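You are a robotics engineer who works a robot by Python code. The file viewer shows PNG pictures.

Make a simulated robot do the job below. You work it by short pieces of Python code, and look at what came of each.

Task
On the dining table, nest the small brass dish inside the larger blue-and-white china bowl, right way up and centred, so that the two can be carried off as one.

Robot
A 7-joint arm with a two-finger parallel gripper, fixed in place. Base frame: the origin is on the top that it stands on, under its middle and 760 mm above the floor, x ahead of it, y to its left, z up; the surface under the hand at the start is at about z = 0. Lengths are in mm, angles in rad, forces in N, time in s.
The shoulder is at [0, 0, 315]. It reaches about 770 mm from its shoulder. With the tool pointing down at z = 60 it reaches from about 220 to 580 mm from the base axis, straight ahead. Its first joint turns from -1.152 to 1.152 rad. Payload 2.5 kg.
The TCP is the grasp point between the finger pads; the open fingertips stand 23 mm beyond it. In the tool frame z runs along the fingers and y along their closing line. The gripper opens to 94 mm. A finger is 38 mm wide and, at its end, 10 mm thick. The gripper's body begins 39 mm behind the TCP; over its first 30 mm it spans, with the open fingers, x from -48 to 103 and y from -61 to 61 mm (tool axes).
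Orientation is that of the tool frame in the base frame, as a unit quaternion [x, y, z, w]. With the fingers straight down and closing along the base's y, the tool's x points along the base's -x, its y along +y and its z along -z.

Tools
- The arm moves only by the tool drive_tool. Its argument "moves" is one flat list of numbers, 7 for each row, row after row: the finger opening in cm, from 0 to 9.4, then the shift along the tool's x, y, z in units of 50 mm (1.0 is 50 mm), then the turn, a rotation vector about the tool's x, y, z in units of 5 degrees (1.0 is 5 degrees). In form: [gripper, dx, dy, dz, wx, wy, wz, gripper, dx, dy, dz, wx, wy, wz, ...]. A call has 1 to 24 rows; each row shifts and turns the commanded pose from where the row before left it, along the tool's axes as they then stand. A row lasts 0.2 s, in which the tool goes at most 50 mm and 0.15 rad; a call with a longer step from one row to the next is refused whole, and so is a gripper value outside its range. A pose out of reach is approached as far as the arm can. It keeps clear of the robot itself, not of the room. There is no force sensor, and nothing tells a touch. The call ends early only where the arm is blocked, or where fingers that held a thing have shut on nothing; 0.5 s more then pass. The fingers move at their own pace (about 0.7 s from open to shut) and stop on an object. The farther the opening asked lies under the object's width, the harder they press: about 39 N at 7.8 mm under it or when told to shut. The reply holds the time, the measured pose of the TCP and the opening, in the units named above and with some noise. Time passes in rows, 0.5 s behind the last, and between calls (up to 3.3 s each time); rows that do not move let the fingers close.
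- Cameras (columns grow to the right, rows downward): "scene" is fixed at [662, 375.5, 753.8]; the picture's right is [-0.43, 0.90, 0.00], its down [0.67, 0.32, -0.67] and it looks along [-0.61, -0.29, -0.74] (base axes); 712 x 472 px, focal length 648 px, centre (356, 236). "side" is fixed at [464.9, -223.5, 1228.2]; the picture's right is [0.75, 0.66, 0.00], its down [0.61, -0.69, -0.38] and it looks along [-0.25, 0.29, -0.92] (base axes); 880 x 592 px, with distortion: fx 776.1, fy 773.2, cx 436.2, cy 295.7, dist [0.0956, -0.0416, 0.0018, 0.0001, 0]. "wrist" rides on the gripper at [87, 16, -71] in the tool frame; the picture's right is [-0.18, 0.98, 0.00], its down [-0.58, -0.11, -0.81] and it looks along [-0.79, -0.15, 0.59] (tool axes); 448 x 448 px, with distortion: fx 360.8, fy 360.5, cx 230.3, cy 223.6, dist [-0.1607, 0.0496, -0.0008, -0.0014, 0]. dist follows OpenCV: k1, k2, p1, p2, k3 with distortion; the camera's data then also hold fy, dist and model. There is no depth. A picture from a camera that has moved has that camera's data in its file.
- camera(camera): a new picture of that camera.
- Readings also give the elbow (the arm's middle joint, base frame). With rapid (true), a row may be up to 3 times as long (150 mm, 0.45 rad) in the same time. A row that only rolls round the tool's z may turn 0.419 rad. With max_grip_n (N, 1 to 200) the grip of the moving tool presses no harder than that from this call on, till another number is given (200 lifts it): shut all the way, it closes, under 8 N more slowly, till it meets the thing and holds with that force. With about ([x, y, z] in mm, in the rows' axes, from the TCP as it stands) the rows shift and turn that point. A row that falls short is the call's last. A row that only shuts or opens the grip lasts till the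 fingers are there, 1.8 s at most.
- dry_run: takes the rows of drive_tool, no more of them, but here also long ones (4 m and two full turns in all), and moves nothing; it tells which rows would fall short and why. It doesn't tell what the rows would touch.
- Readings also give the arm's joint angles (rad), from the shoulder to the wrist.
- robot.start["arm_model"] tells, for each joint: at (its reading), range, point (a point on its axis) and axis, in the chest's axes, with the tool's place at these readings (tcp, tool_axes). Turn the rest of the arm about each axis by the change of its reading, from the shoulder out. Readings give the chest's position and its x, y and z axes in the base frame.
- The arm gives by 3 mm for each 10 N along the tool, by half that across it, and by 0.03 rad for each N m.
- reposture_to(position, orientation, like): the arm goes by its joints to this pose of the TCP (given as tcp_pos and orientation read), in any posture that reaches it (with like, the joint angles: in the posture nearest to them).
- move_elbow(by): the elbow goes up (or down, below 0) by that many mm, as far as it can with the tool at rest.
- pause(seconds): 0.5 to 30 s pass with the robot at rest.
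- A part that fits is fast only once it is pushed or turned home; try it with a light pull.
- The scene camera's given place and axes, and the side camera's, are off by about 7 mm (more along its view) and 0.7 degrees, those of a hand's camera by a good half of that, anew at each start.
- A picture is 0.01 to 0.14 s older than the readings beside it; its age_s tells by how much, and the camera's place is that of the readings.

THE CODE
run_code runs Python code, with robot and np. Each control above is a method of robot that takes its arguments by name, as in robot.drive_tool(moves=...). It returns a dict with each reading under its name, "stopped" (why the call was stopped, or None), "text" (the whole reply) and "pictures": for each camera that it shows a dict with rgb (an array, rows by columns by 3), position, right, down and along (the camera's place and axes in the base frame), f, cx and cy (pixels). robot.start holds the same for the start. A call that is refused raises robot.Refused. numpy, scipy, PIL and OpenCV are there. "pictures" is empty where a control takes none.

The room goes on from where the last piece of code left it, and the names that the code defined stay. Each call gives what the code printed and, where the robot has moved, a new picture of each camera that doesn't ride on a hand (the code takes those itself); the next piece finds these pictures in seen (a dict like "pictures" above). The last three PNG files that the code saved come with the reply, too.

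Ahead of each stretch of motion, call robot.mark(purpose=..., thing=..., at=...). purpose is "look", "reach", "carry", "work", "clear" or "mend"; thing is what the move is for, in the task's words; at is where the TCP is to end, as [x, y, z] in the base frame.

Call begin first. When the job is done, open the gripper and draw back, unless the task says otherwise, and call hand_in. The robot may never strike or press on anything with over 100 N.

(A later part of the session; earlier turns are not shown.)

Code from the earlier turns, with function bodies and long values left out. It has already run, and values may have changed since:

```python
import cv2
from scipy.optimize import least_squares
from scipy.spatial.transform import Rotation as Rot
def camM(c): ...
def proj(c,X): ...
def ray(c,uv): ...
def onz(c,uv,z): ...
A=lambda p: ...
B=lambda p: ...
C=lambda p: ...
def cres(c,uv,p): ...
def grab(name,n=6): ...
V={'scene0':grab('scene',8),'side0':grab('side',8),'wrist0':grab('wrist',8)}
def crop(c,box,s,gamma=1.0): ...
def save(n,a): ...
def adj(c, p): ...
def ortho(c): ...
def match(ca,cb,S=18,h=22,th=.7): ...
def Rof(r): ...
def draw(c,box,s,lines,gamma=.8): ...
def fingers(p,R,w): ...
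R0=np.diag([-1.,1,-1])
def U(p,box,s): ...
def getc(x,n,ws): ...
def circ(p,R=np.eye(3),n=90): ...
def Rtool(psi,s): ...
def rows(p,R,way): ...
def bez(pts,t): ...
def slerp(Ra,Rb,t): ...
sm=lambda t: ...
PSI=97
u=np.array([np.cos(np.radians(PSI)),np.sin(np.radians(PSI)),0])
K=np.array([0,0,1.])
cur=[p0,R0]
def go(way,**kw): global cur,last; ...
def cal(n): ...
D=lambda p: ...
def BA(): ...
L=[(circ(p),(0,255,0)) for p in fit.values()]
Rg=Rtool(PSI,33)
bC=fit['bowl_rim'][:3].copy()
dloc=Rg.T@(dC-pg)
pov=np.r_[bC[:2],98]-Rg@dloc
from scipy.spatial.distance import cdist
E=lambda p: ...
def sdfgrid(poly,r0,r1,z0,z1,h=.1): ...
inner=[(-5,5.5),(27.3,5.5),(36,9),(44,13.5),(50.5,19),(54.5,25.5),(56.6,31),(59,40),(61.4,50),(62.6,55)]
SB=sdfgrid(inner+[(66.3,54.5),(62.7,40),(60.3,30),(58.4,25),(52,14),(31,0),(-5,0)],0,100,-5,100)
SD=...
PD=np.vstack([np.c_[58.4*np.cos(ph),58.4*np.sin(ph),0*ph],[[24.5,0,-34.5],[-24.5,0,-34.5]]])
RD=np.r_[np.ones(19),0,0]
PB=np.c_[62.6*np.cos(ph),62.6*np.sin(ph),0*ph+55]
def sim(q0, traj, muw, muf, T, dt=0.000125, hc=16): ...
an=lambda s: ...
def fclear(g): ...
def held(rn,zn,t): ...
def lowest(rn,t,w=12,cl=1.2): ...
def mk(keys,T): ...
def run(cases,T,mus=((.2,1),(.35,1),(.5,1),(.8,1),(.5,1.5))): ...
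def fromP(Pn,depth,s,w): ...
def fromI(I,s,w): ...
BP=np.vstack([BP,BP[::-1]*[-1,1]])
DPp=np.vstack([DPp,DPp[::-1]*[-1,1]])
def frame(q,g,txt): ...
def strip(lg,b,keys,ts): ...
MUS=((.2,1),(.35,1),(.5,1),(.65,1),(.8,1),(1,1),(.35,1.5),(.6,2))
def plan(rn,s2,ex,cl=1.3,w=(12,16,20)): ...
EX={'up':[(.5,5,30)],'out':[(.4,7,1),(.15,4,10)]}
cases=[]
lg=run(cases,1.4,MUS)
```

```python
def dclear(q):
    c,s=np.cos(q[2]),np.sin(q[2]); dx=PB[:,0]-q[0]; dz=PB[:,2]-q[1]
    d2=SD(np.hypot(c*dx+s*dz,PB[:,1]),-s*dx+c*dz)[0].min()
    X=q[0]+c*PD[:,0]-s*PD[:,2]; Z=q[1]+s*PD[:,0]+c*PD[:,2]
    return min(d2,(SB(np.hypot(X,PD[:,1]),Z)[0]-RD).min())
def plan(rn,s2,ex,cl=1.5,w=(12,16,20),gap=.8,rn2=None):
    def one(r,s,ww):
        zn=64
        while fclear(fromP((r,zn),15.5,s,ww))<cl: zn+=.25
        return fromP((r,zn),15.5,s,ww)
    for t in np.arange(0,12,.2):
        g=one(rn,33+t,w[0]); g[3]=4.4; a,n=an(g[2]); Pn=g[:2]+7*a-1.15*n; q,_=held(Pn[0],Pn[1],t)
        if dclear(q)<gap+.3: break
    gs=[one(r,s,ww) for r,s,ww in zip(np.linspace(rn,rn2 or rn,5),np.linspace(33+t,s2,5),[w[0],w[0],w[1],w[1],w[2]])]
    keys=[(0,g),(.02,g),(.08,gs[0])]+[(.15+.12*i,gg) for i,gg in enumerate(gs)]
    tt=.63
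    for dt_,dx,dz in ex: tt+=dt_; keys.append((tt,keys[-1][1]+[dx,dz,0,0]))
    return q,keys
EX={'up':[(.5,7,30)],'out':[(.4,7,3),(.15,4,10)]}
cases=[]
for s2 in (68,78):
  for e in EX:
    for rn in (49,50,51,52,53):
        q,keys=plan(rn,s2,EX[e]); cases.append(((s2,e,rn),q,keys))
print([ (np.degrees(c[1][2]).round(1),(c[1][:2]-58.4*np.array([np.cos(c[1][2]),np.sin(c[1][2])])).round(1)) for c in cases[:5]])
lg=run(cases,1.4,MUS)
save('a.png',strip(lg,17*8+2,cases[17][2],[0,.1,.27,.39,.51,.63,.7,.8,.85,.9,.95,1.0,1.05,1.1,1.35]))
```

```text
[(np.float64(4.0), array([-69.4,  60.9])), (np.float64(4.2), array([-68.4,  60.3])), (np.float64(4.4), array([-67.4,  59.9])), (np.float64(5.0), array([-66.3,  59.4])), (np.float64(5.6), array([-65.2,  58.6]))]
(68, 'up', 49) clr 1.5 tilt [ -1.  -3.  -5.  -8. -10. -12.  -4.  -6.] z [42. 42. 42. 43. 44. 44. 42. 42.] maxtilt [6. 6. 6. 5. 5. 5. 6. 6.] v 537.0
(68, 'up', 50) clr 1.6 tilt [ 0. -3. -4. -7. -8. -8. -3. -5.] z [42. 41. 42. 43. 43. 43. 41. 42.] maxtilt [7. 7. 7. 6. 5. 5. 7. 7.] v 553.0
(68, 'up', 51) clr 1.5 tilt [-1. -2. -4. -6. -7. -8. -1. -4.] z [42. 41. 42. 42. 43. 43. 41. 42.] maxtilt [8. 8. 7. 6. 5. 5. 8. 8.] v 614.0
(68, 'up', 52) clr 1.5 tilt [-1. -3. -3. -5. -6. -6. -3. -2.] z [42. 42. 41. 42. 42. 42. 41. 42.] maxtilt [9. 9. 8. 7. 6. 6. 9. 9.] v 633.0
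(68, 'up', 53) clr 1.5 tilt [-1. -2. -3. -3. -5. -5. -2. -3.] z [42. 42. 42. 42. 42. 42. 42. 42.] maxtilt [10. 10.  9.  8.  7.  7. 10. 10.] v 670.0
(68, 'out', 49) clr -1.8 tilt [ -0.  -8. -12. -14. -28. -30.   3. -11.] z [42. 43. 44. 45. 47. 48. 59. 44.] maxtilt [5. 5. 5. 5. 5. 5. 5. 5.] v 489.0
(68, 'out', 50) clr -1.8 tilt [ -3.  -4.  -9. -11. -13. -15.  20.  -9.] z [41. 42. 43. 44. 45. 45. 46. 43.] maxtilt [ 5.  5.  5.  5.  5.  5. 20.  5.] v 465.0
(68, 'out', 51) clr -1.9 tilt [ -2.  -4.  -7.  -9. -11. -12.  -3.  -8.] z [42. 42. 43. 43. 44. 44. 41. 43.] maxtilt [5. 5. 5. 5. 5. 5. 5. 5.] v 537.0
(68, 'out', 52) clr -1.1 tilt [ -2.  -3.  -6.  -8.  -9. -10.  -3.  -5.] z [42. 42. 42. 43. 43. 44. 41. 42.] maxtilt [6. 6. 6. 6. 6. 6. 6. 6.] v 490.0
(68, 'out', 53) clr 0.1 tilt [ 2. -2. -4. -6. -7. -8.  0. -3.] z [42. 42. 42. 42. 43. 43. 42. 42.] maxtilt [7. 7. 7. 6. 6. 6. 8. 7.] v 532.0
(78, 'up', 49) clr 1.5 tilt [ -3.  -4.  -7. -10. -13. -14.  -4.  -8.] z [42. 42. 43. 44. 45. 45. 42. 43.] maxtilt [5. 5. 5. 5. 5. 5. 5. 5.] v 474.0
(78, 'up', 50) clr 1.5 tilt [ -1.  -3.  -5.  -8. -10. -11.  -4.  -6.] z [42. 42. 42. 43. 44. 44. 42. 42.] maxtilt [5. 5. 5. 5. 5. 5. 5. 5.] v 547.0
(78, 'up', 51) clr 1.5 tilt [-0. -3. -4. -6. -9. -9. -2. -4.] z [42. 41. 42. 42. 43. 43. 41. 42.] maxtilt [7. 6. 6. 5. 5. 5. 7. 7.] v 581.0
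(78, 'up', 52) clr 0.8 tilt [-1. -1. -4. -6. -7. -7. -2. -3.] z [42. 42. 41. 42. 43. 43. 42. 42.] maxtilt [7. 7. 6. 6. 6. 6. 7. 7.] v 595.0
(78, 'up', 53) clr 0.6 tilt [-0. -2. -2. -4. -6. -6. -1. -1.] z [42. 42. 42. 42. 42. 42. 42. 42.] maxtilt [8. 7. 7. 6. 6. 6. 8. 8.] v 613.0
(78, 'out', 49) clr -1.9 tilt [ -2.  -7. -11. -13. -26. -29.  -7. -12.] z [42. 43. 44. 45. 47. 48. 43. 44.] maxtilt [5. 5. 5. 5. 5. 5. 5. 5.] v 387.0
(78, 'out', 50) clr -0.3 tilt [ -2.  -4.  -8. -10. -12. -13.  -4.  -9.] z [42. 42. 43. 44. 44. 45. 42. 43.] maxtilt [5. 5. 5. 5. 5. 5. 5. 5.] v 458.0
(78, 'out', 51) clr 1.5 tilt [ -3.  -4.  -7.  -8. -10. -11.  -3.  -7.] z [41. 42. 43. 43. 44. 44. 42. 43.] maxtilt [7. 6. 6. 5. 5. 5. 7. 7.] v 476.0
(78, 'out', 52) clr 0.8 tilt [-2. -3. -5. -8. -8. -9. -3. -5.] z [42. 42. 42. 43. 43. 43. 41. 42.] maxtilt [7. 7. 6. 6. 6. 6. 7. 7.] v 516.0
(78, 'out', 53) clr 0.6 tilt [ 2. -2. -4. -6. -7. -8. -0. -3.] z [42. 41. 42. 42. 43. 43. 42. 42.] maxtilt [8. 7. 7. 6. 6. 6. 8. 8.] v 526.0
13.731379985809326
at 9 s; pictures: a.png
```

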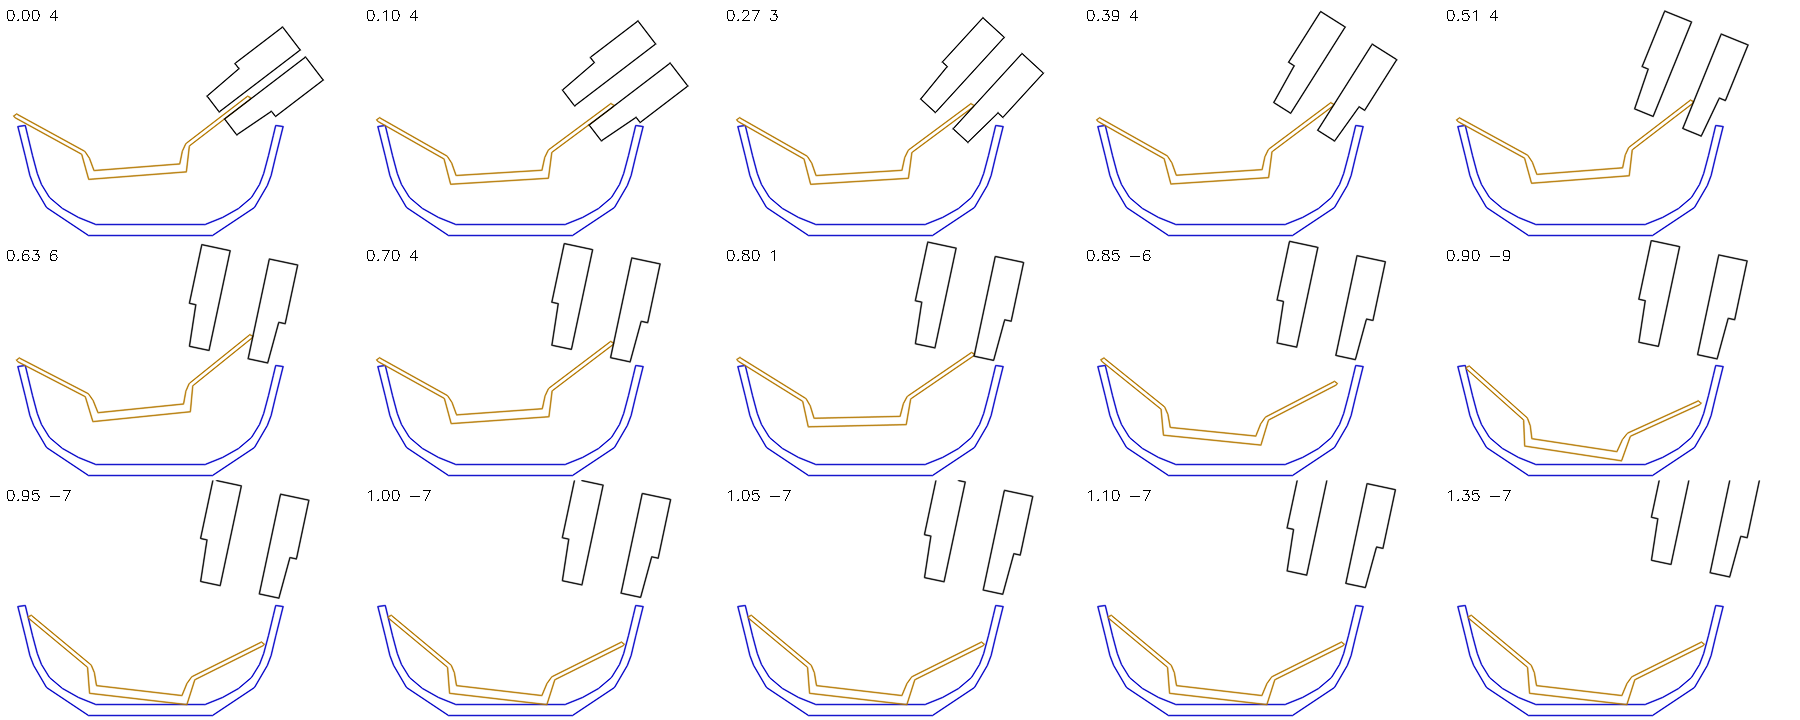

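```python
cases=[]
for s2 in (62,70):
    for rn in (52.5,53.5,54,54.5,55):
        q,keys=plan(rn,s2,[(.5,8,30)],w=(13,17,21)); cases.append(((s2,rn),q,keys))
lg=run(cases,1.3,MUS)
O3={'scene3':U([(270,158),(380,108),(520,93),(660,122),(790,190),(890,290),(948,400),(957,490),(932,590),(865,690),(760,760),(630,787),(480,774),(350,730),(240,655),(165,545)],(390,295),8),
'side3':U([(163,400),(180,320),(250,215),(370,138),(500,113),(640,132),(760,195),(850,290),(897,430),(885,560),(820,670),(710,752),(560,787),(166,500)],(500,205),10),
'wrist3':U([(1243,30),(1240,140),(1222,300),(1185,460),(1125,630),(1050,780),(970,882)],(50,0),4)}
near=U([(808,10),(755,120),(712,250),(685,400),(673,550),(677,700),(700,830)],(50,0),4)
Of={'scene3':U([(370,520),(410,440),(510,408),(615,445),(667,540),(635,620),(545,650),(430,612)],(390,295),8),
'side3':U([(365,520),(405,435),(500,404),(600,440),(640,525),(605,610),(510,645)],(500,205),10),
'wrist3':U([(825,158),(860,210),(872,300),(860,400),(825,485)],(50,0),4)}
def cres3(c,uv,ctr,n,r):
    d=ray(c,uv); t=((ctr-c['position'])@n)/(d@n); X=c['position']+d*t[:,None]
    Rr=Rot.align_vectors([n],[K])[0].as_matrix(); Q=proj(c,circ(np.r_[ctr,r],Rr,n=3000))
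    return cdist(uv,Q).min(1)*np.sign(np.linalg.norm(X-ctr,axis=1)-r)
def nv(p): n=np.r_[p[3:5],1]; return n/np.linalg.norm(n)
for use in (['scene3','side3'],list(O3)):
    def f(p):
        n=nv(p); r=[cres3(cal(k),O3[k],p[:3]+(.5*n if k=='wrist3' else 0),n,p[5])/(2 if k=='wrist3' else .6) for k in use]+[cres3(cal(k),Of[k],p[:3]-30.3*n,n,21.5)/(2 if k=='wrist3' else .6) for k in use]
        if 'wrist3' in use: r.append(cres3(cal('wrist3'),near,p[:3],n,p[5])/2)
        return np.concatenate(r)
    s=least_squares(f,[240,319,97,0.001,0.001,59.4],diff_step=None,x_scale=[1,1,1,.02,.02,1]); print(use,s.x.round(3),np.sqrt((s.fun**2).mean()))
d3=s.x; print(pov,pov+Rg@dloc,bC)
```

```text
(62, 52.5) clr 1.6 tilt [ 1. -3. -2. -4. -5. -6. -2. -3.] z [42. 42. 42. 42. 42. 42. 41. 42.] maxtilt [10. 10.  9.  8.  7.  7. 12. 10.] v 661.0
(62, 53.5) clr 1.5 tilt [-3. -2. -4. -2. -4. -4. -2. -2.] z [42. 42. 42. 42. 42. 42. 41. 42.] maxtilt [11. 10. 10.  9.  8.  8. 11. 11.] v 672.0
(62, 54) clr 1.5 tilt [ 2. -3. -3. -3. -3. -3. 24. 24.] z [42. 41. 42. 42. 42. 42. 47. 47.] maxtilt [33. 11. 10.  9.  8.  8. 33. 33.] v 686.0
(62, 54.5) clr 1.5 tilt [ 2. 23. -3. -4. -2. -3. 23. 24.] z [42. 47. 42. 42. 42. 42. 47. 47.] maxtilt [32. 32. 10.  9.  9.  9. 32. 32.] v 638.0
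(62, 55) clr 1.5 tilt [ 2. 23. -3. -3. -3. -2. 23. 23.] z [42. 47. 41. 42. 42. 42. 47. 47.] maxtilt [32. 32. 10.  9.  9.  9. 32. 31.] v 656.0
(70, 52.5) clr 1.5 tilt [-0. -3. -3. -5. -6. -7. -3. -2.] z [42. 42. 42. 42. 42. 43. 42. 42.] maxtilt [9. 8. 7. 6. 6. 6. 9. 8.] v 622.0
(70, 53.5) clr 1.5 tilt [-2. -2. -3. -3. -4. -5. -3. -2.] z [42. 42. 42. 42. 42. 42. 41. 42.] maxtilt [10.  9.  8.  7.  7.  7. 10. 10.] v 652.0
(70, 54) clr 1.2 tilt [ 2. -3. -3. -2. -4. -4. 20. 20.] z [42. 41. 42. 42. 42. 42. 46. 46.] maxtilt [29.  9.  8.  7.  7.  7. 29. 29.] v 653.0
(70, 54.5) clr 1.1 tilt [ 2. 19. -2. -2. -3. -4. 19. 19.] z [42. 46. 42. 42. 42. 42. 46. 46.] maxtilt [28. 28.  8.  7.  7.  7. 28. 28.] v 618.0
(70, 55) clr 0.9 tilt [ 2. 19. -4. -1. -2. -3. 19. 19.] z [42. 46. 41. 42. 42. 42. 46. 46.] maxtilt [27. 27.  8.  8.  8.  8. 27. 27.] v 611.0
10.30616044998169
['scene3', 'side3'] [ 2.40926e+02  3.18573e+02  9.91490e+01  5.00000e-03 -6.00000e-03
  5.95080e+01] 0.7347062877641409
['scene3', 'side3', 'wrist3'] [ 2.40300e+02  3.18549e+02  9.78610e+01  3.00000e-03 -1.00000e-02
  5.96250e+01] 0.7300385597566345
[247.84127908 255.74005834 103.0834097 ] [239.96425617 319.89326173  98.        ] [239.96425617 319.89326173  54.09441716]
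at 9 s; pictures: none, as the robot has not moved
```

```python
cases=[]
for rn in (51,52,52.5,53,53.5):
    q,keys=plan(rn,68,[(.5,7,30)],w=(16,16,16),cl=1.8); keys[2]=(.11,keys[2][1]); cases.append((rn,q,keys))
lg=run(cases,1.3,MUS)
q,keys=plan(51.3,68,[(.5,7,30)],w=(16,16,16),cl=1.8)
print(q[:2],np.degrees(q[2])); [print(k[0],k[1][:2].round(1),np.degrees(k[1][2]).round(1),k[1][3]) for k in keys]
bias=np.array([0,.35,-.95]); vlat=np.array([u[1],-u[0],0])
def W3(g,w=None): return (np.r_[bC[:2],0]-g[0]*u+g[1]*K-bias-.25*vlat,Rtool(PSI,np.degrees(g[2])),g[3] if w is None else w)
pl,Rl,_=W3(keys[0][1])
a,Ra=cur
down=[(a+(pl-a)*sm(i/5),slerp(Ra,Rl,sm(i/5)),0) for i in range(1,6)]
ge=keys[7][1]
rel=[W3(keys[2][1])]+[W3(k[1]) for k in keys[4:8]]+[W3(ge+[dx,dz,0,0]) for dx,dz in ((1.4,6),(3.7,16),(7,30),(14,55),(22,82),(27,100),(29,106))]
print(robot.dry_run(moves=rows(*cur,down+rel))['text'])
save('a.png',strip(lg,8+2,cases[1][2],[0,.1,.27,.39,.51,.63,.7,.8,.85,.9,.95,1.0,1.05,1.1,1.25]))
```

```text
51 clr 1.8 tilt [-1. -1. -4. -6. -9. -9. -1. -4.] z [42. 41. 42. 42. 43. 43. 41. 42.] maxtilt [8. 8. 7. 6. 6. 6. 9. 8.] v 595.0
52 clr 1.8 tilt [-1. -3. -3. -5. -7. -8. -3. -2.] z [42. 42. 42. 42. 43. 43. 42. 42.] maxtilt [ 9.  9.  8.  6.  6.  6. 10.  9.] v 640.0
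52.5 clr 1.8 tilt [ 1. -3. -2. -5. -6. -7. -2. -4.] z [42. 42. 42. 42. 42. 43. 42. 42.] maxtilt [10. 10.  9.  7.  7.  7. 10. 10.] v 636.0
53 clr 1.8 tilt [-1. -2. -3. -4. -6. -7. -2. -3.] z [42. 42. 42. 42. 42. 43. 42. 42.] maxtilt [11. 10.  9.  7.  7.  7. 11. 10.] v 660.0
53.5 clr 1.8 tilt [-3. -2. -4. -4. -5. -6. -2. -3.] z [42. 42. 42. 42. 42. 42. 41. 42.] maxtilt [11. 11. 10.  7.  7.  7. 11. 11.] v 687.0
7.126050233840942
[-10.05348913  65.57423149] 5.2
0 [52.9 76.1] 38.2 4.4
0.02 [52.9 76.1] 38.2 4.4
0.08 [52.9 76.1] 38.2 16.0
0.15 [52.9 76.1] 38.2 16.0
0.27 [51.6 76.2] 45.7 16.0
0.39 [50.2 76.7] 53.1 16.0
0.51 [48.9 77.4] 60.6 16.0
0.63 [47.7 79.3] 68.0 16.0
1.13 [ 54.7 109.3] 68.0 16.0
every row is in reach
at 9 s; pictures: scene, side, a.png
```

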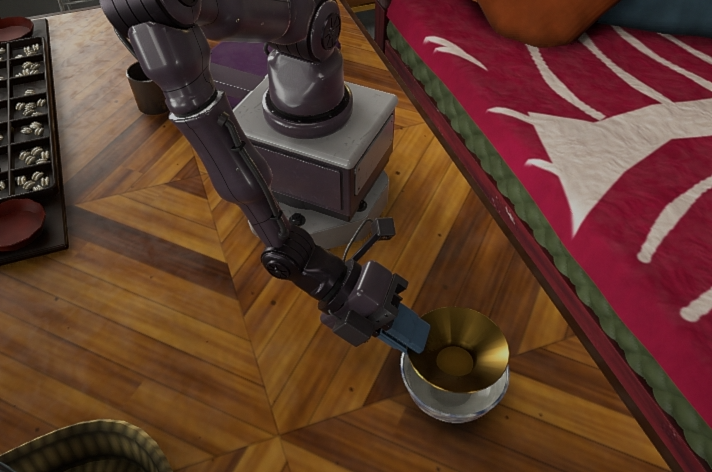

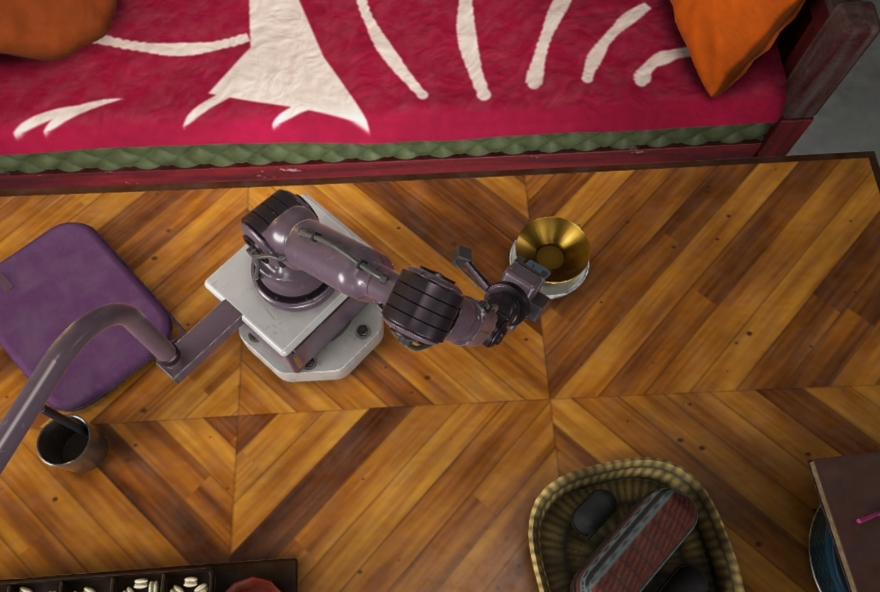

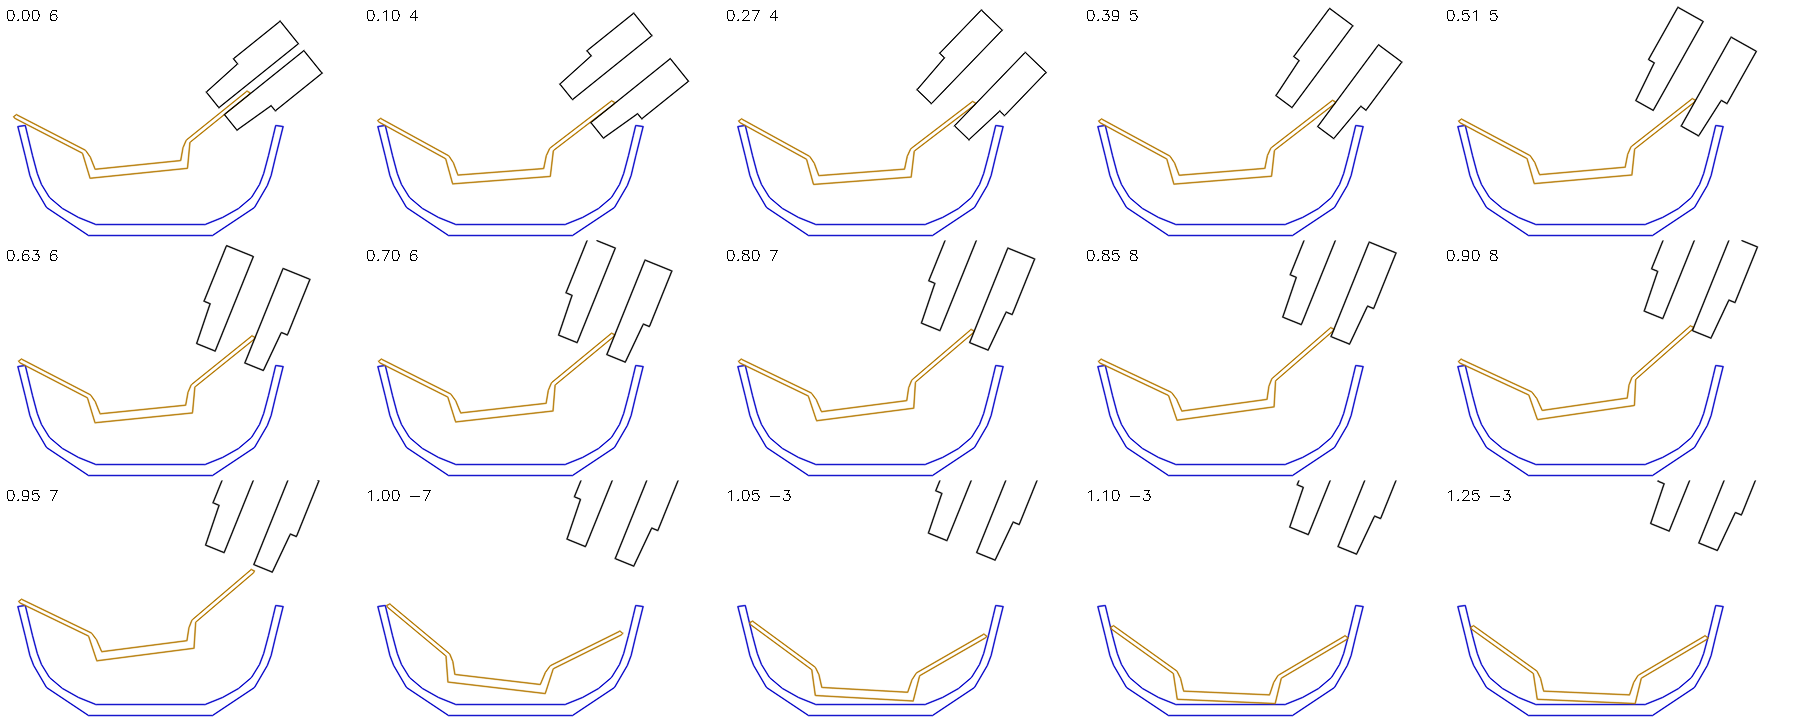

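```python
robot.mark(purpose='carry',thing='small brass dish',at=[float(v) for v in pl])
r4=go(down)
V['wrist4']=grab('wrist');V['scene4']=grab('scene');V['side4']=grab('side')
def tcpw(n):
    Rr=camM(V[n]).T@camM(V['wrist0'])@R0; return V[n]['position']-Rr@(R0.T@(V['wrist0']['position']-np.array(robot.start['tcp_pos'])))
print(tcpw('wrist4')-pl)
Rd=Rl@Rg.T; dc4=np.r_[bC[:2],0]-(q[0]+.8)*u+(q[1]+.3)*K
L4=[(circ(np.r_[dc4,59.4],Rd),(0,255,0)),L[2],(circ(np.r_[bC[:2],55,62.6]),(255,0,0))]
save('a.png',draw(cal('scene4'),(370,290,530,430),7,L4[:2]))
save('b.png',draw(cal('side4'),(490,205,605,315),8,L4[:2]))
save('c.png',draw(cal('wrist4'),(0,0,448,330),3,L4))
```

```text
t: 10.0
tcp_pos: [247.1, 266.9, 76.1]
orientation: [-0.055, 0.898, 0.436, -0.026]
grip_width: 4.4
joint angles: [-0.021, 0.983, 0.461, 2.192, 1.803, 0.527, -1.658]
elbow: [263.5, 15.8, 459.3]
joints allow a turn about the tool's z of: [5.934, -1.396]
chest position: [0.0, -0.9, 315.4]
chest axes: [[1.0, 0.0, 0.0], [0.0, 1.0, 0.0], [0.0, 0.0, 1.0]] None
err [ 0.9 -0.1 -0.9] [ 0.01 -0.06 -0.04]
[ 0.47774063  0.72531507 -0.32649735]
at 10 s; pictures: scene, side, a.png, b.png, c.png
```

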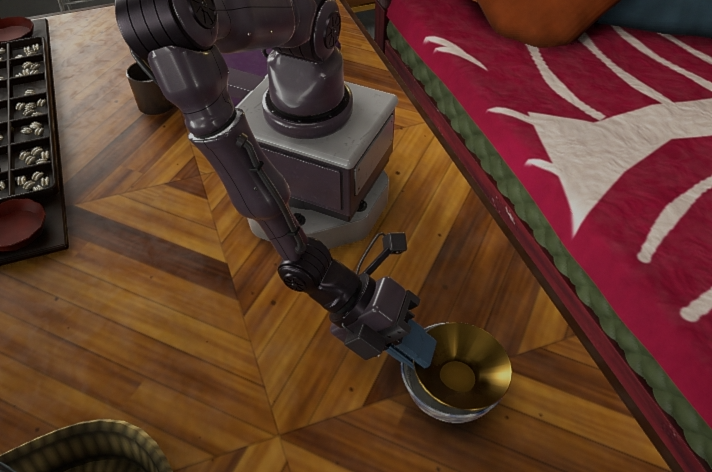

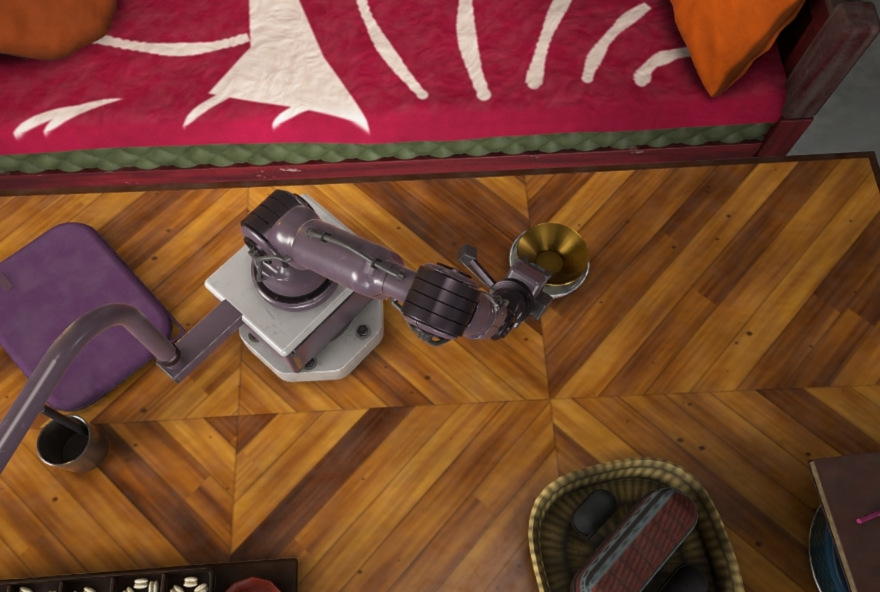

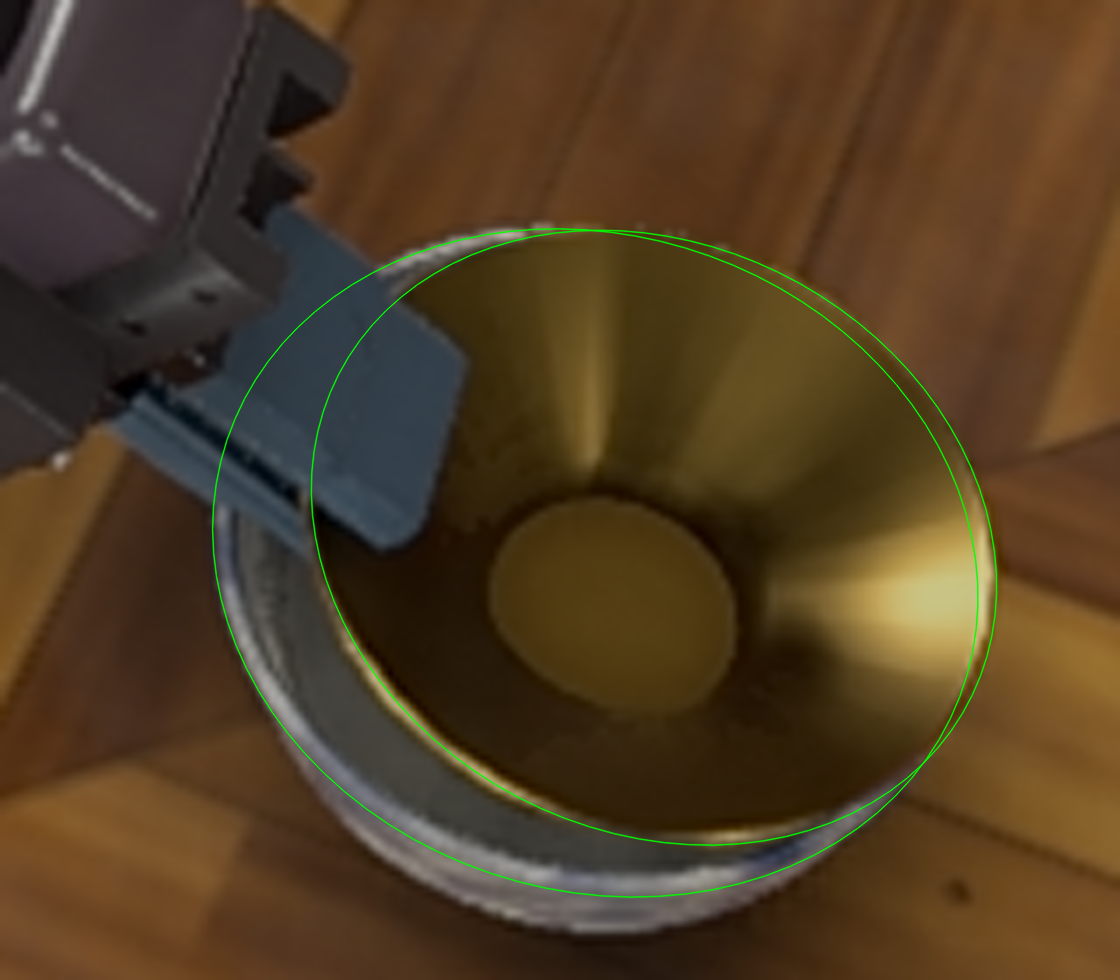

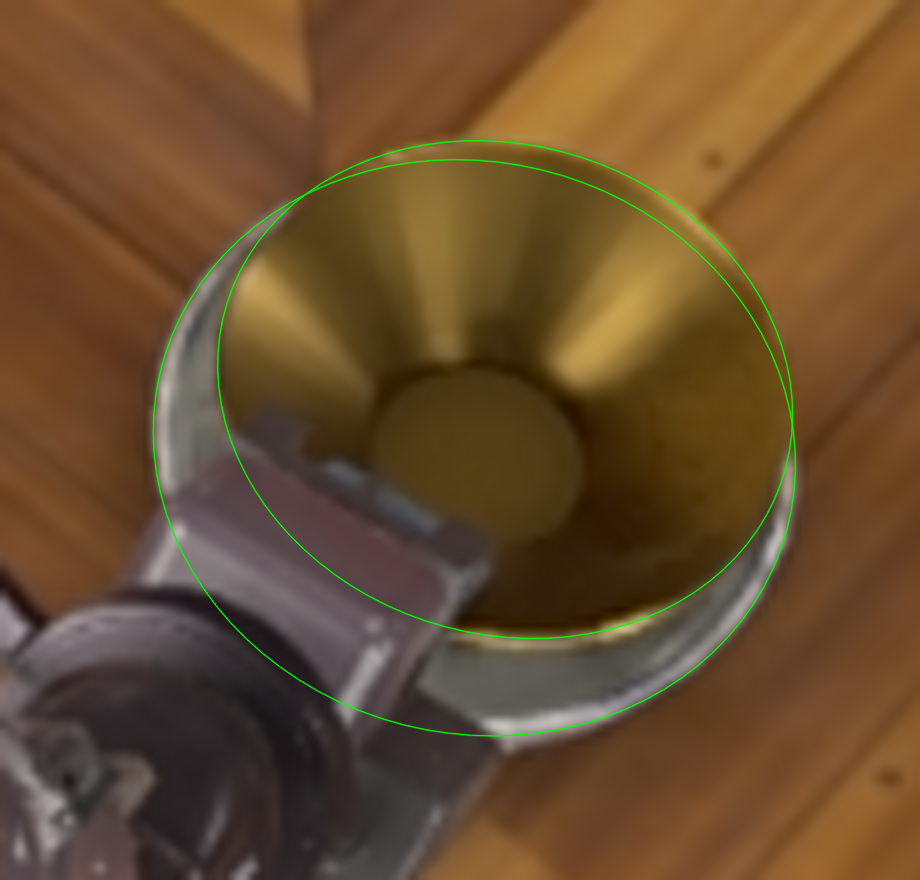

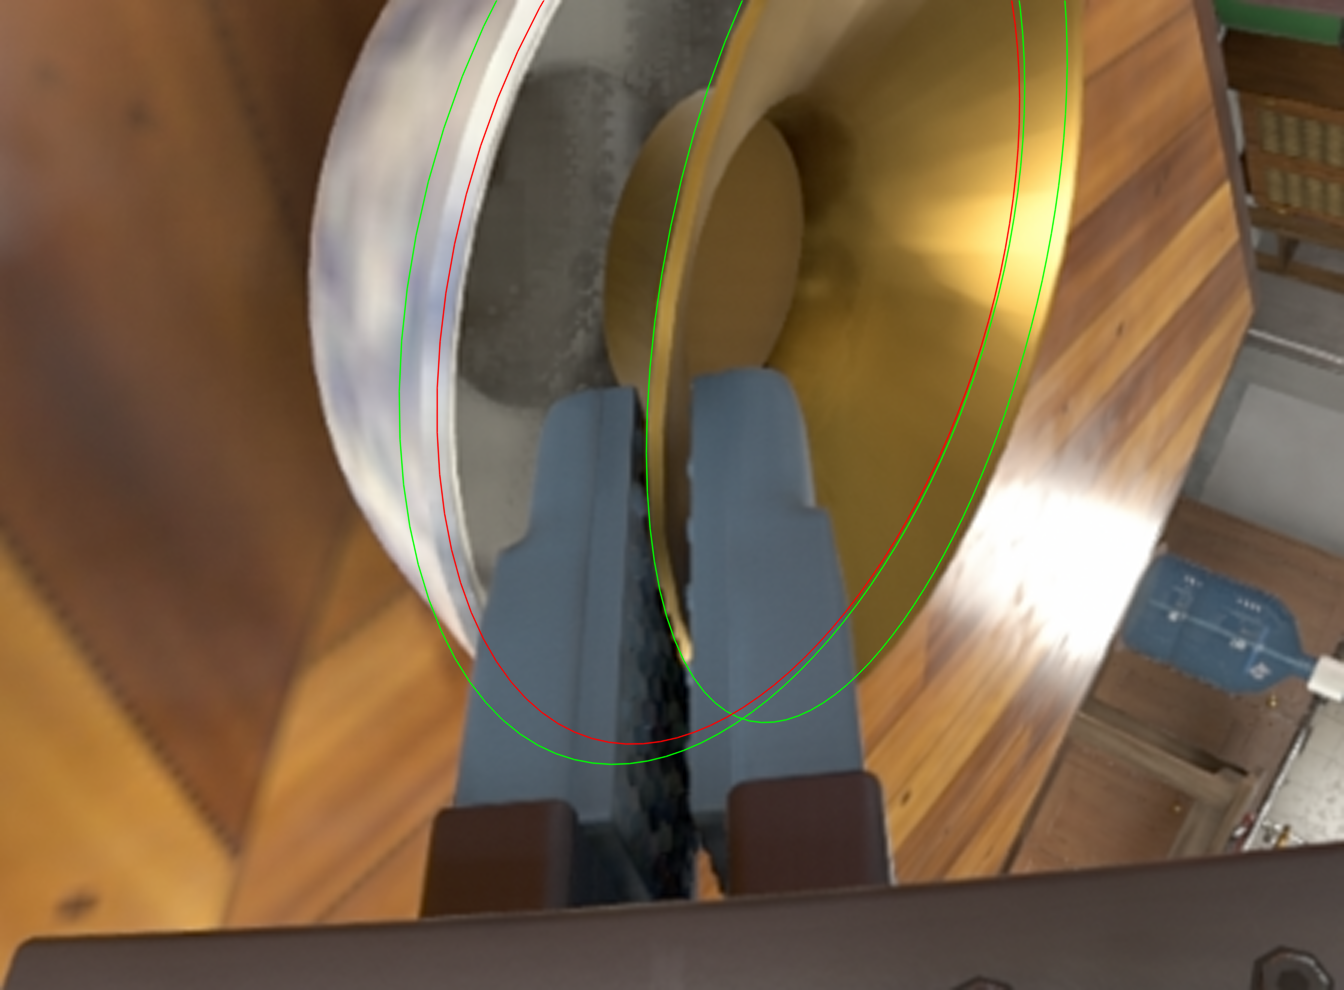

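```python
cases=[]
for dx in (7,12,16,22):
  for e in (-1,0,1):
    kk=[(t,g+[e,0,0,0]) for t,g in keys[:8]]; kk[2]=(.11,kk[2][1]); kk.append((1.13,kk[-1][1]+[dx,30,0,0]))
    cases.append(((dx,e),q+[.7+e,.5,0],kk))
lg=run(cases,1.3,MUS)
```

```text
(7, -1) clr 2.4 tilt [-1. -1. -4. -6. -8. -8. -1. -4.] z [42. 41. 42. 42. 43. 43. 41. 42.] maxtilt [9. 9. 8. 6. 6. 6. 9. 9.] v 619.0
(7, 0) clr 1.8 tilt [-1. -2. -3. -5. -8. -8. -3. -2.] z [42. 42. 41. 42. 43. 43. 41. 42.] maxtilt [10.  9.  8.  7.  6.  6. 10.  9.] v 641.0
(7, 1) clr 1.0 tilt [ 0. -2. -3. -4. -6. -7. -2. -3.] z [42. 42. 42. 42. 42. 43. 42. 42.] maxtilt [10. 10.  9.  8.  7.  7. 10. 10.] v 642.0
(12, -1) clr 2.4 tilt [  0.  -3.  -5.  -8. -10. -10.  -2.  -5.] z [42. 41. 42. 43. 44. 44. 41. 42.] maxtilt [6. 6. 6. 6. 6. 6. 6. 6.] v 567.0
(12, 0) clr 1.8 tilt [-2. -2. -4. -7. -9. -9. -2. -3.] z [42. 41. 42. 43. 43. 43. 42. 42.] maxtilt [6. 6. 6. 6. 6. 6. 7. 6.] v 590.0
(12, 1) clr 1.0 tilt [-0. -2. -2. -5. -7. -8. -2. -2.] z [42. 42. 42. 42. 43. 43. 42. 42.] maxtilt [7. 7. 7. 7. 7. 7. 7. 7.] v 604.0
(16, -1) clr 2.4 tilt [ -1.  -4.  -5.  -9. -11. -11.  -3.  -5.] z [42. 42. 42. 43. 44. 44. 41. 42.] maxtilt [6. 6. 6. 6. 6. 6. 6. 6.] v 542.0
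(16, 0) clr 1.7 tilt [ -1.  -3.  -4.  -7. -10. -10.  -2.  -4.] z [42. 41. 42. 43. 44. 44. 41. 42.] maxtilt [6. 6. 6. 6. 6. 6. 6. 6.] v 573.0
(16, 1) clr 0.9 tilt [-0. -1. -3. -5. -8. -9. -1. -1.] z [42. 42. 42. 42. 43. 43. 42. 42.] maxtilt [7. 7. 7. 7. 7. 7. 7. 7.] v 581.0
(22, -1) clr 1.9 tilt [ -2.  -3.  -6.  -9. -11. -12.  -4.  -6.] z [42. 42. 42. 43. 44. 44. 42. 42.] maxtilt [6. 6. 6. 6. 6. 6. 6. 6.] v 535.0
(22, 0) clr 1.1 tilt [ -1.  -3.  -4.  -8. -10. -11.  -2.  -4.] z [42. 41. 42. 43. 44. 44. 41. 42.] maxtilt [6. 6. 6. 6. 6. 6. 6. 6.] v 551.0
(22, 1) clr 0.2 tilt [-0. -1. -3. -6. -8. -9. -0. -2.] z [42. 42. 42. 42. 43. 43. 42. 42.] maxtilt [7. 7. 7. 7. 7. 7. 7. 7.] v 566.0
11.616379737854004
at 10 s; pictures: none, as the robot has not moved
```

```python
ge=keys[7][1]+[.5,0,0,0]
rel=[W3(keys[2][1])]+[W3(k[1]+[.125*(i+1),0,0,0]) for i,k in enumerate(keys[4:8])]+[W3(ge+[dx,dz,0,0],w) for dx,dz,w in ((2,5.5,16),(5.1,14,16),(9.5,26,16),(16,46,16),(23,72,50),(28,94,94),(30,104,94))]
robot.mark(purpose='clear',thing='small brass dish',at=[float(v) for v in rel[-1][0]])
r5=go(rel)
V['wrist5']=grab('wrist');V['scene5']=grab('scene');V['side5']=grab('side')
save('a.png',crop(V['scene5'],(390,310,520,435),9,.8))
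save('b.png',crop(V['side5'],(500,205,600,305),10,.8))
save('c.png',crop(V['wrist5'],(0,0,448,330),3,.8))
```

```text
t: 13.1
tcp_pos: [251.0, 244.0, 185.2]
orientation: [-0.059, 0.98, 0.192, -0.01]
grip_width: 94.0
joint angles: [0.436, 0.871, 1.281, 2.225, 2.15, -0.588, -1.803]
elbow: [224.0, -75.1, 502.9]
joints allow a turn about the tool's z of: [5.411, -1.396]
chest position: [0.0, -0.9, 315.4]
chest axes: [[1.0, 0.0, 0.0], [0.0, 1.0, 0.0], [0.0, 0.0, 1.0]] None
err [1.8 2.1 0.9] [-0.16 -0.22  0.07]
at 13 s; pictures: scene, side, a.png, b.png, c.png
```

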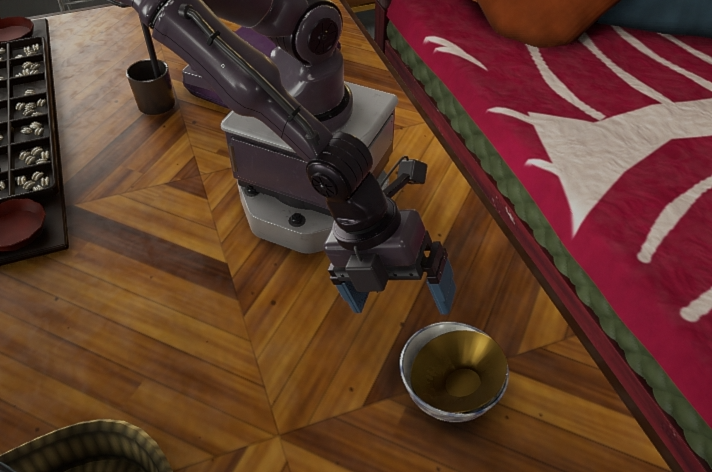

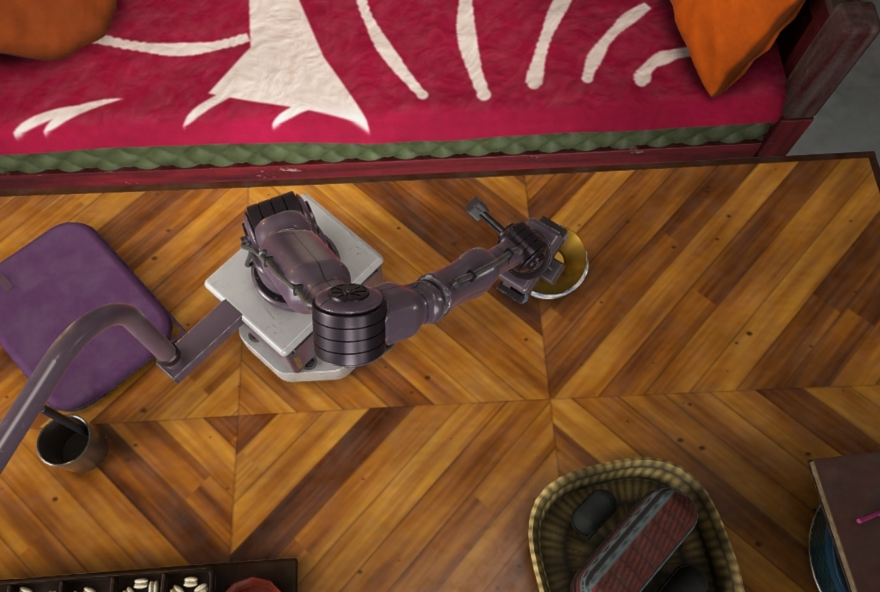

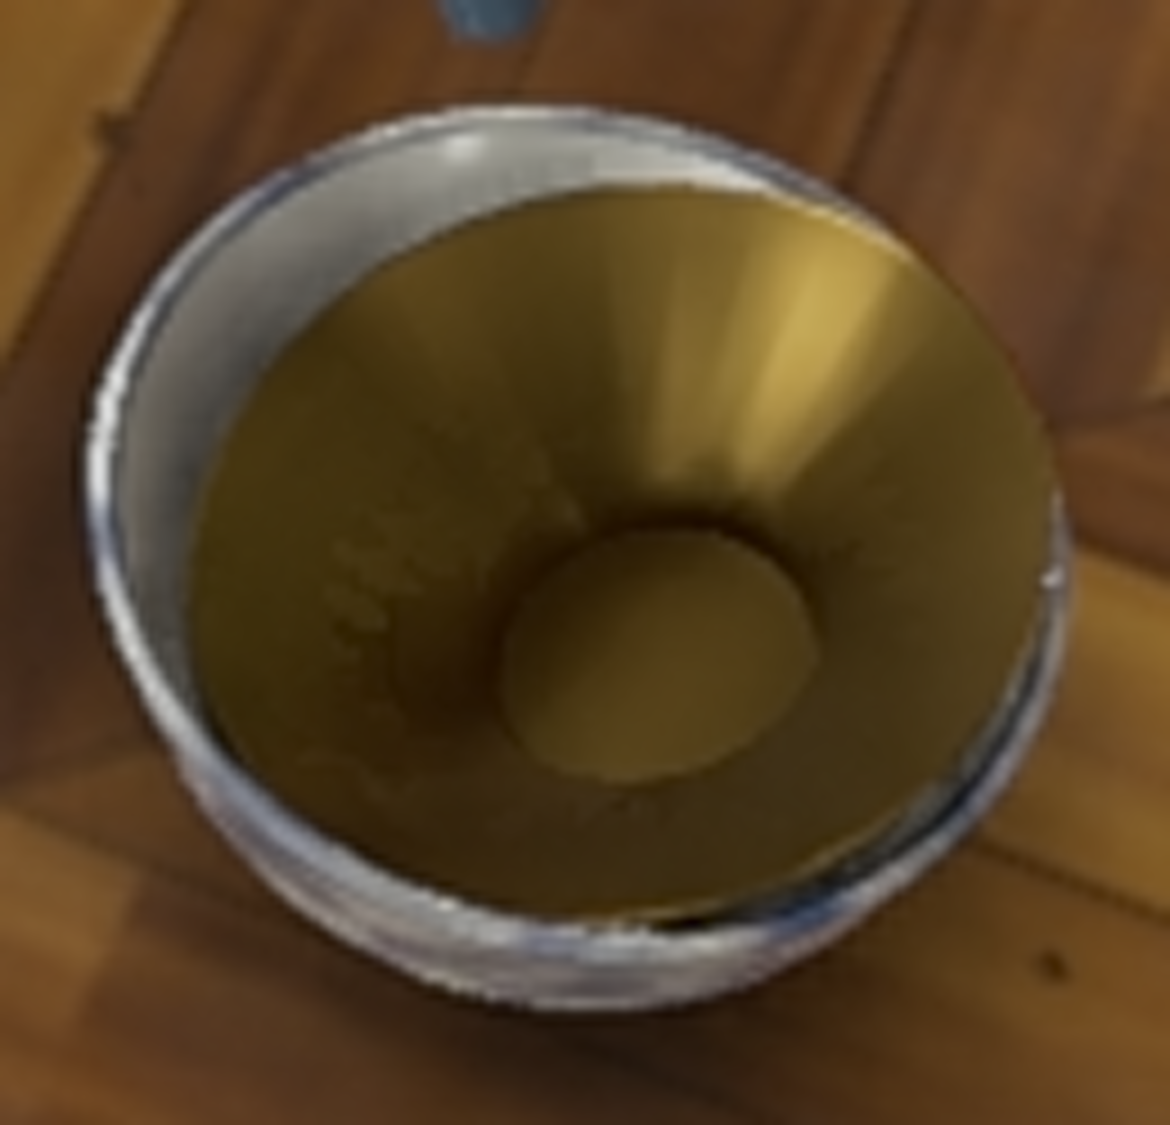

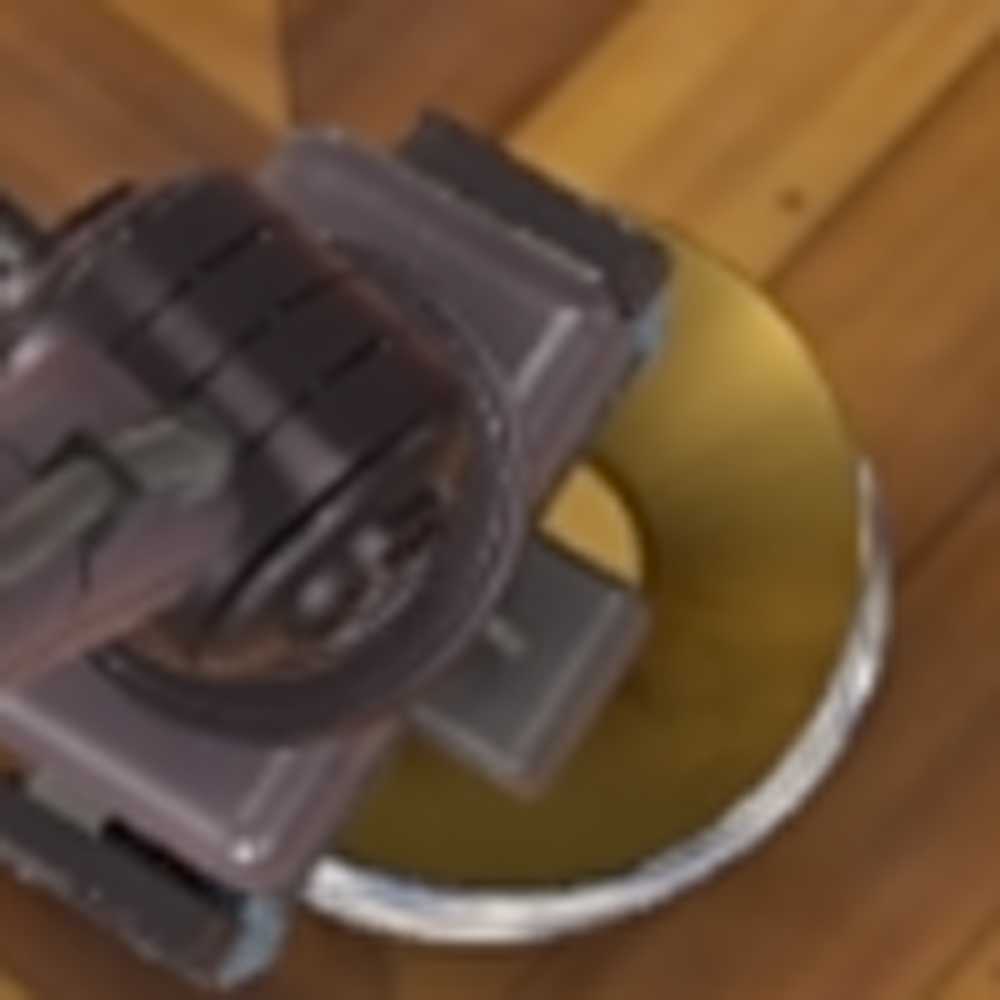

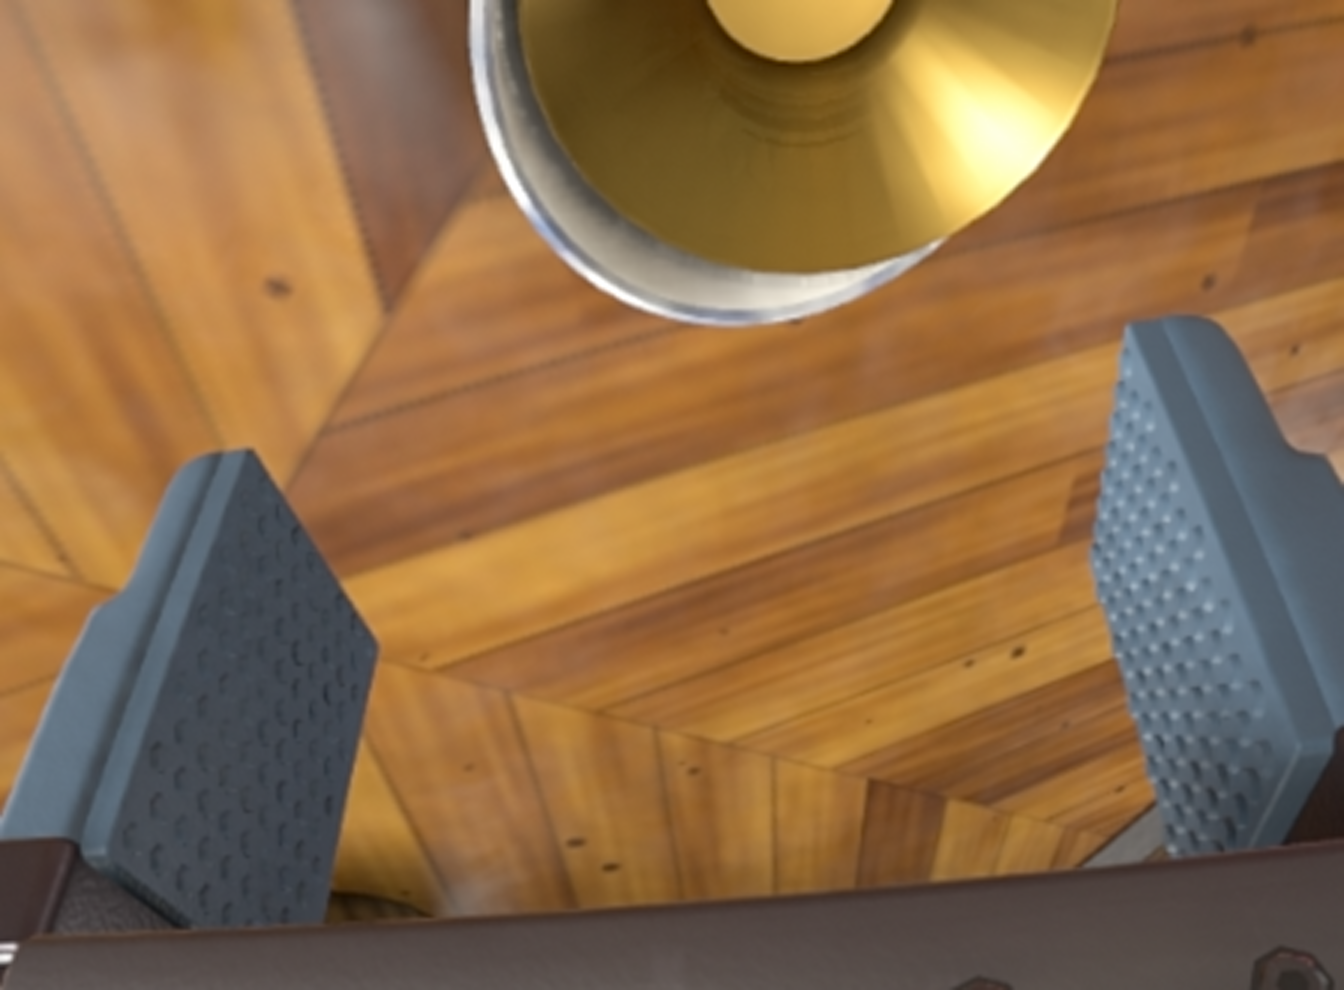

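```python
S9=lambda p:U(p,(390,310),9); S10=lambda p:U(p,(500,205),10)
O5={'scene5':S9([(188,600),(205,480),(270,360),(380,265),(520,203),(670,183),(800,203),(910,255),(1000,345),(1048,460),(1045,570),(1010,680),(930,790),(820,868),(700,912),(200,700)]),
'side5':S10([(690,232),(770,288),(830,375),(860,490),(856,610),(820,715)]),
'wrist5':E([(518,10),(535,95),(580,175),(660,238),(740,268),(820,273),(900,257),(980,217),(1050,150),(1095,75),(1116,10)])}
Of5={'scene5':S9([(499,680),(525,595),(590,543),(680,525),(770,555),(818,635),(790,715),(720,765),(630,783),(545,755)]),
'side5':S10([(585,462),(625,500),(642,560)]),
'wrist5':E([(709,5),(740,45),(795,63),(850,49),(890,8)])}
Ob5={'scene5':S9([(86,460),(120,340),(210,218),(350,135),(520,102),(680,124),(800,180),(1073,560),(1050,700),(985,810),(100,600),(145,700)]),
'side5':S10([(875,490),(890,590),(873,700),(820,795)]),
'wrist5':E([(468,10),(478,110),(515,200),(590,282),(660,315),(740,326),(820,312),(890,280)])}
def fitall(O,Of,Ob,x0=[240,322,46,0,-.3]):
    def f(p):
        n=nv(p); cc={k:(adj(cal(k),np.r_[p[7:10],0,0,0]) if k[:3]=='wri' else cal(k)) for k in set(O)|set(Of)|set(Ob)}; w=lambda k:1. if k[:3]=='wri' else .6
        r=[cres3(cc[k],O[k],p[:3],n,59.4)/w(k) for k in O]+[cres3(cc[k],Of[k],p[:3]-30.3*n,n,21.5)/w(k) for k in Of]+[cres3(cc[k],Ob[k],np.r_[p[5:7],54.1],K,66.3)/w(k) for k in Ob]
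        return np.concatenate(r+[p[7:10]/1.])
    s=least_squares(f,np.r_[x0,239,319,.01,.01,.01],x_scale=[1,1,1,.02,.02,1,1,1,1,1]); p=s.x; n=nv(p)
    print('dish rim centre',p[:3].round(1),'tilt',np.degrees(np.arccos(n[2])).round(1),'high side azimuth',np.degrees(np.arctan2(-n[1],-n[0])).round(),'bowl',p[5:7].round(1),'cam',p[7:].round(1),'rms',np.sqrt((s.fun**2).mean()).round(2))
    print('foot centre',(p[:3]-34.5*n).round(1),'lowest',(p[2]-34.5*n[2]-24.5*np.hypot(*n[:2])).round(1))
    return p
d5=fitall(O5,Of5,Ob5)
n5=nv(d5); Q=circ(np.r_[d5[:3],59.4],Rot.align_vectors([n5],[K])[0].as_matrix(),n=24)
print(np.c_[np.arange(25)*15,np.linalg.norm(Q[:,:2]-d5[5:7],axis=1),Q[:,2]].round(1))
```

```text
dish rim centre [239.7 323.8  52.7] tilt 18.9 high side azimuth 100.0 bowl [239.6 318.9] cam [-0.6  0.2 -1. ] rms 0.7
foot centre [237.8 334.8  20. ] lowest 12.1
[[  0.   59.7  49.3]
 [ 15.   60.9  54.4]
 [ 30.   61.7  59.3]
 [ 45.   62.   63.7]
 [ 60.   61.9  67.4]
 [ 75.   61.6  70.1]
 [ 90.   61.2  71.6]
 [105.   61.   71.8]
 [120.   60.8  70.7]
 [135.   60.7  68.4]
 [150.   60.5  65. ]
 [165.   60.1  60.8]
 [180.   59.3  56. ]
 [195.   58.2  51. ]
 [210.   56.7  46.1]
 [225.   55.   41.6]
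 [240.   53.3  37.9]
 [255.   52.   35.2]
 [270.   51.4  33.7]
 [285.   51.5  33.5]
 [300.   52.5  34.6]
 [315.   54.1  36.9]
 [330.   56.   40.3]
 [345.   58.   44.6]
 [360.   59.7  49.3]]
at 13 s; pictures: none, as the robot has not moved
```

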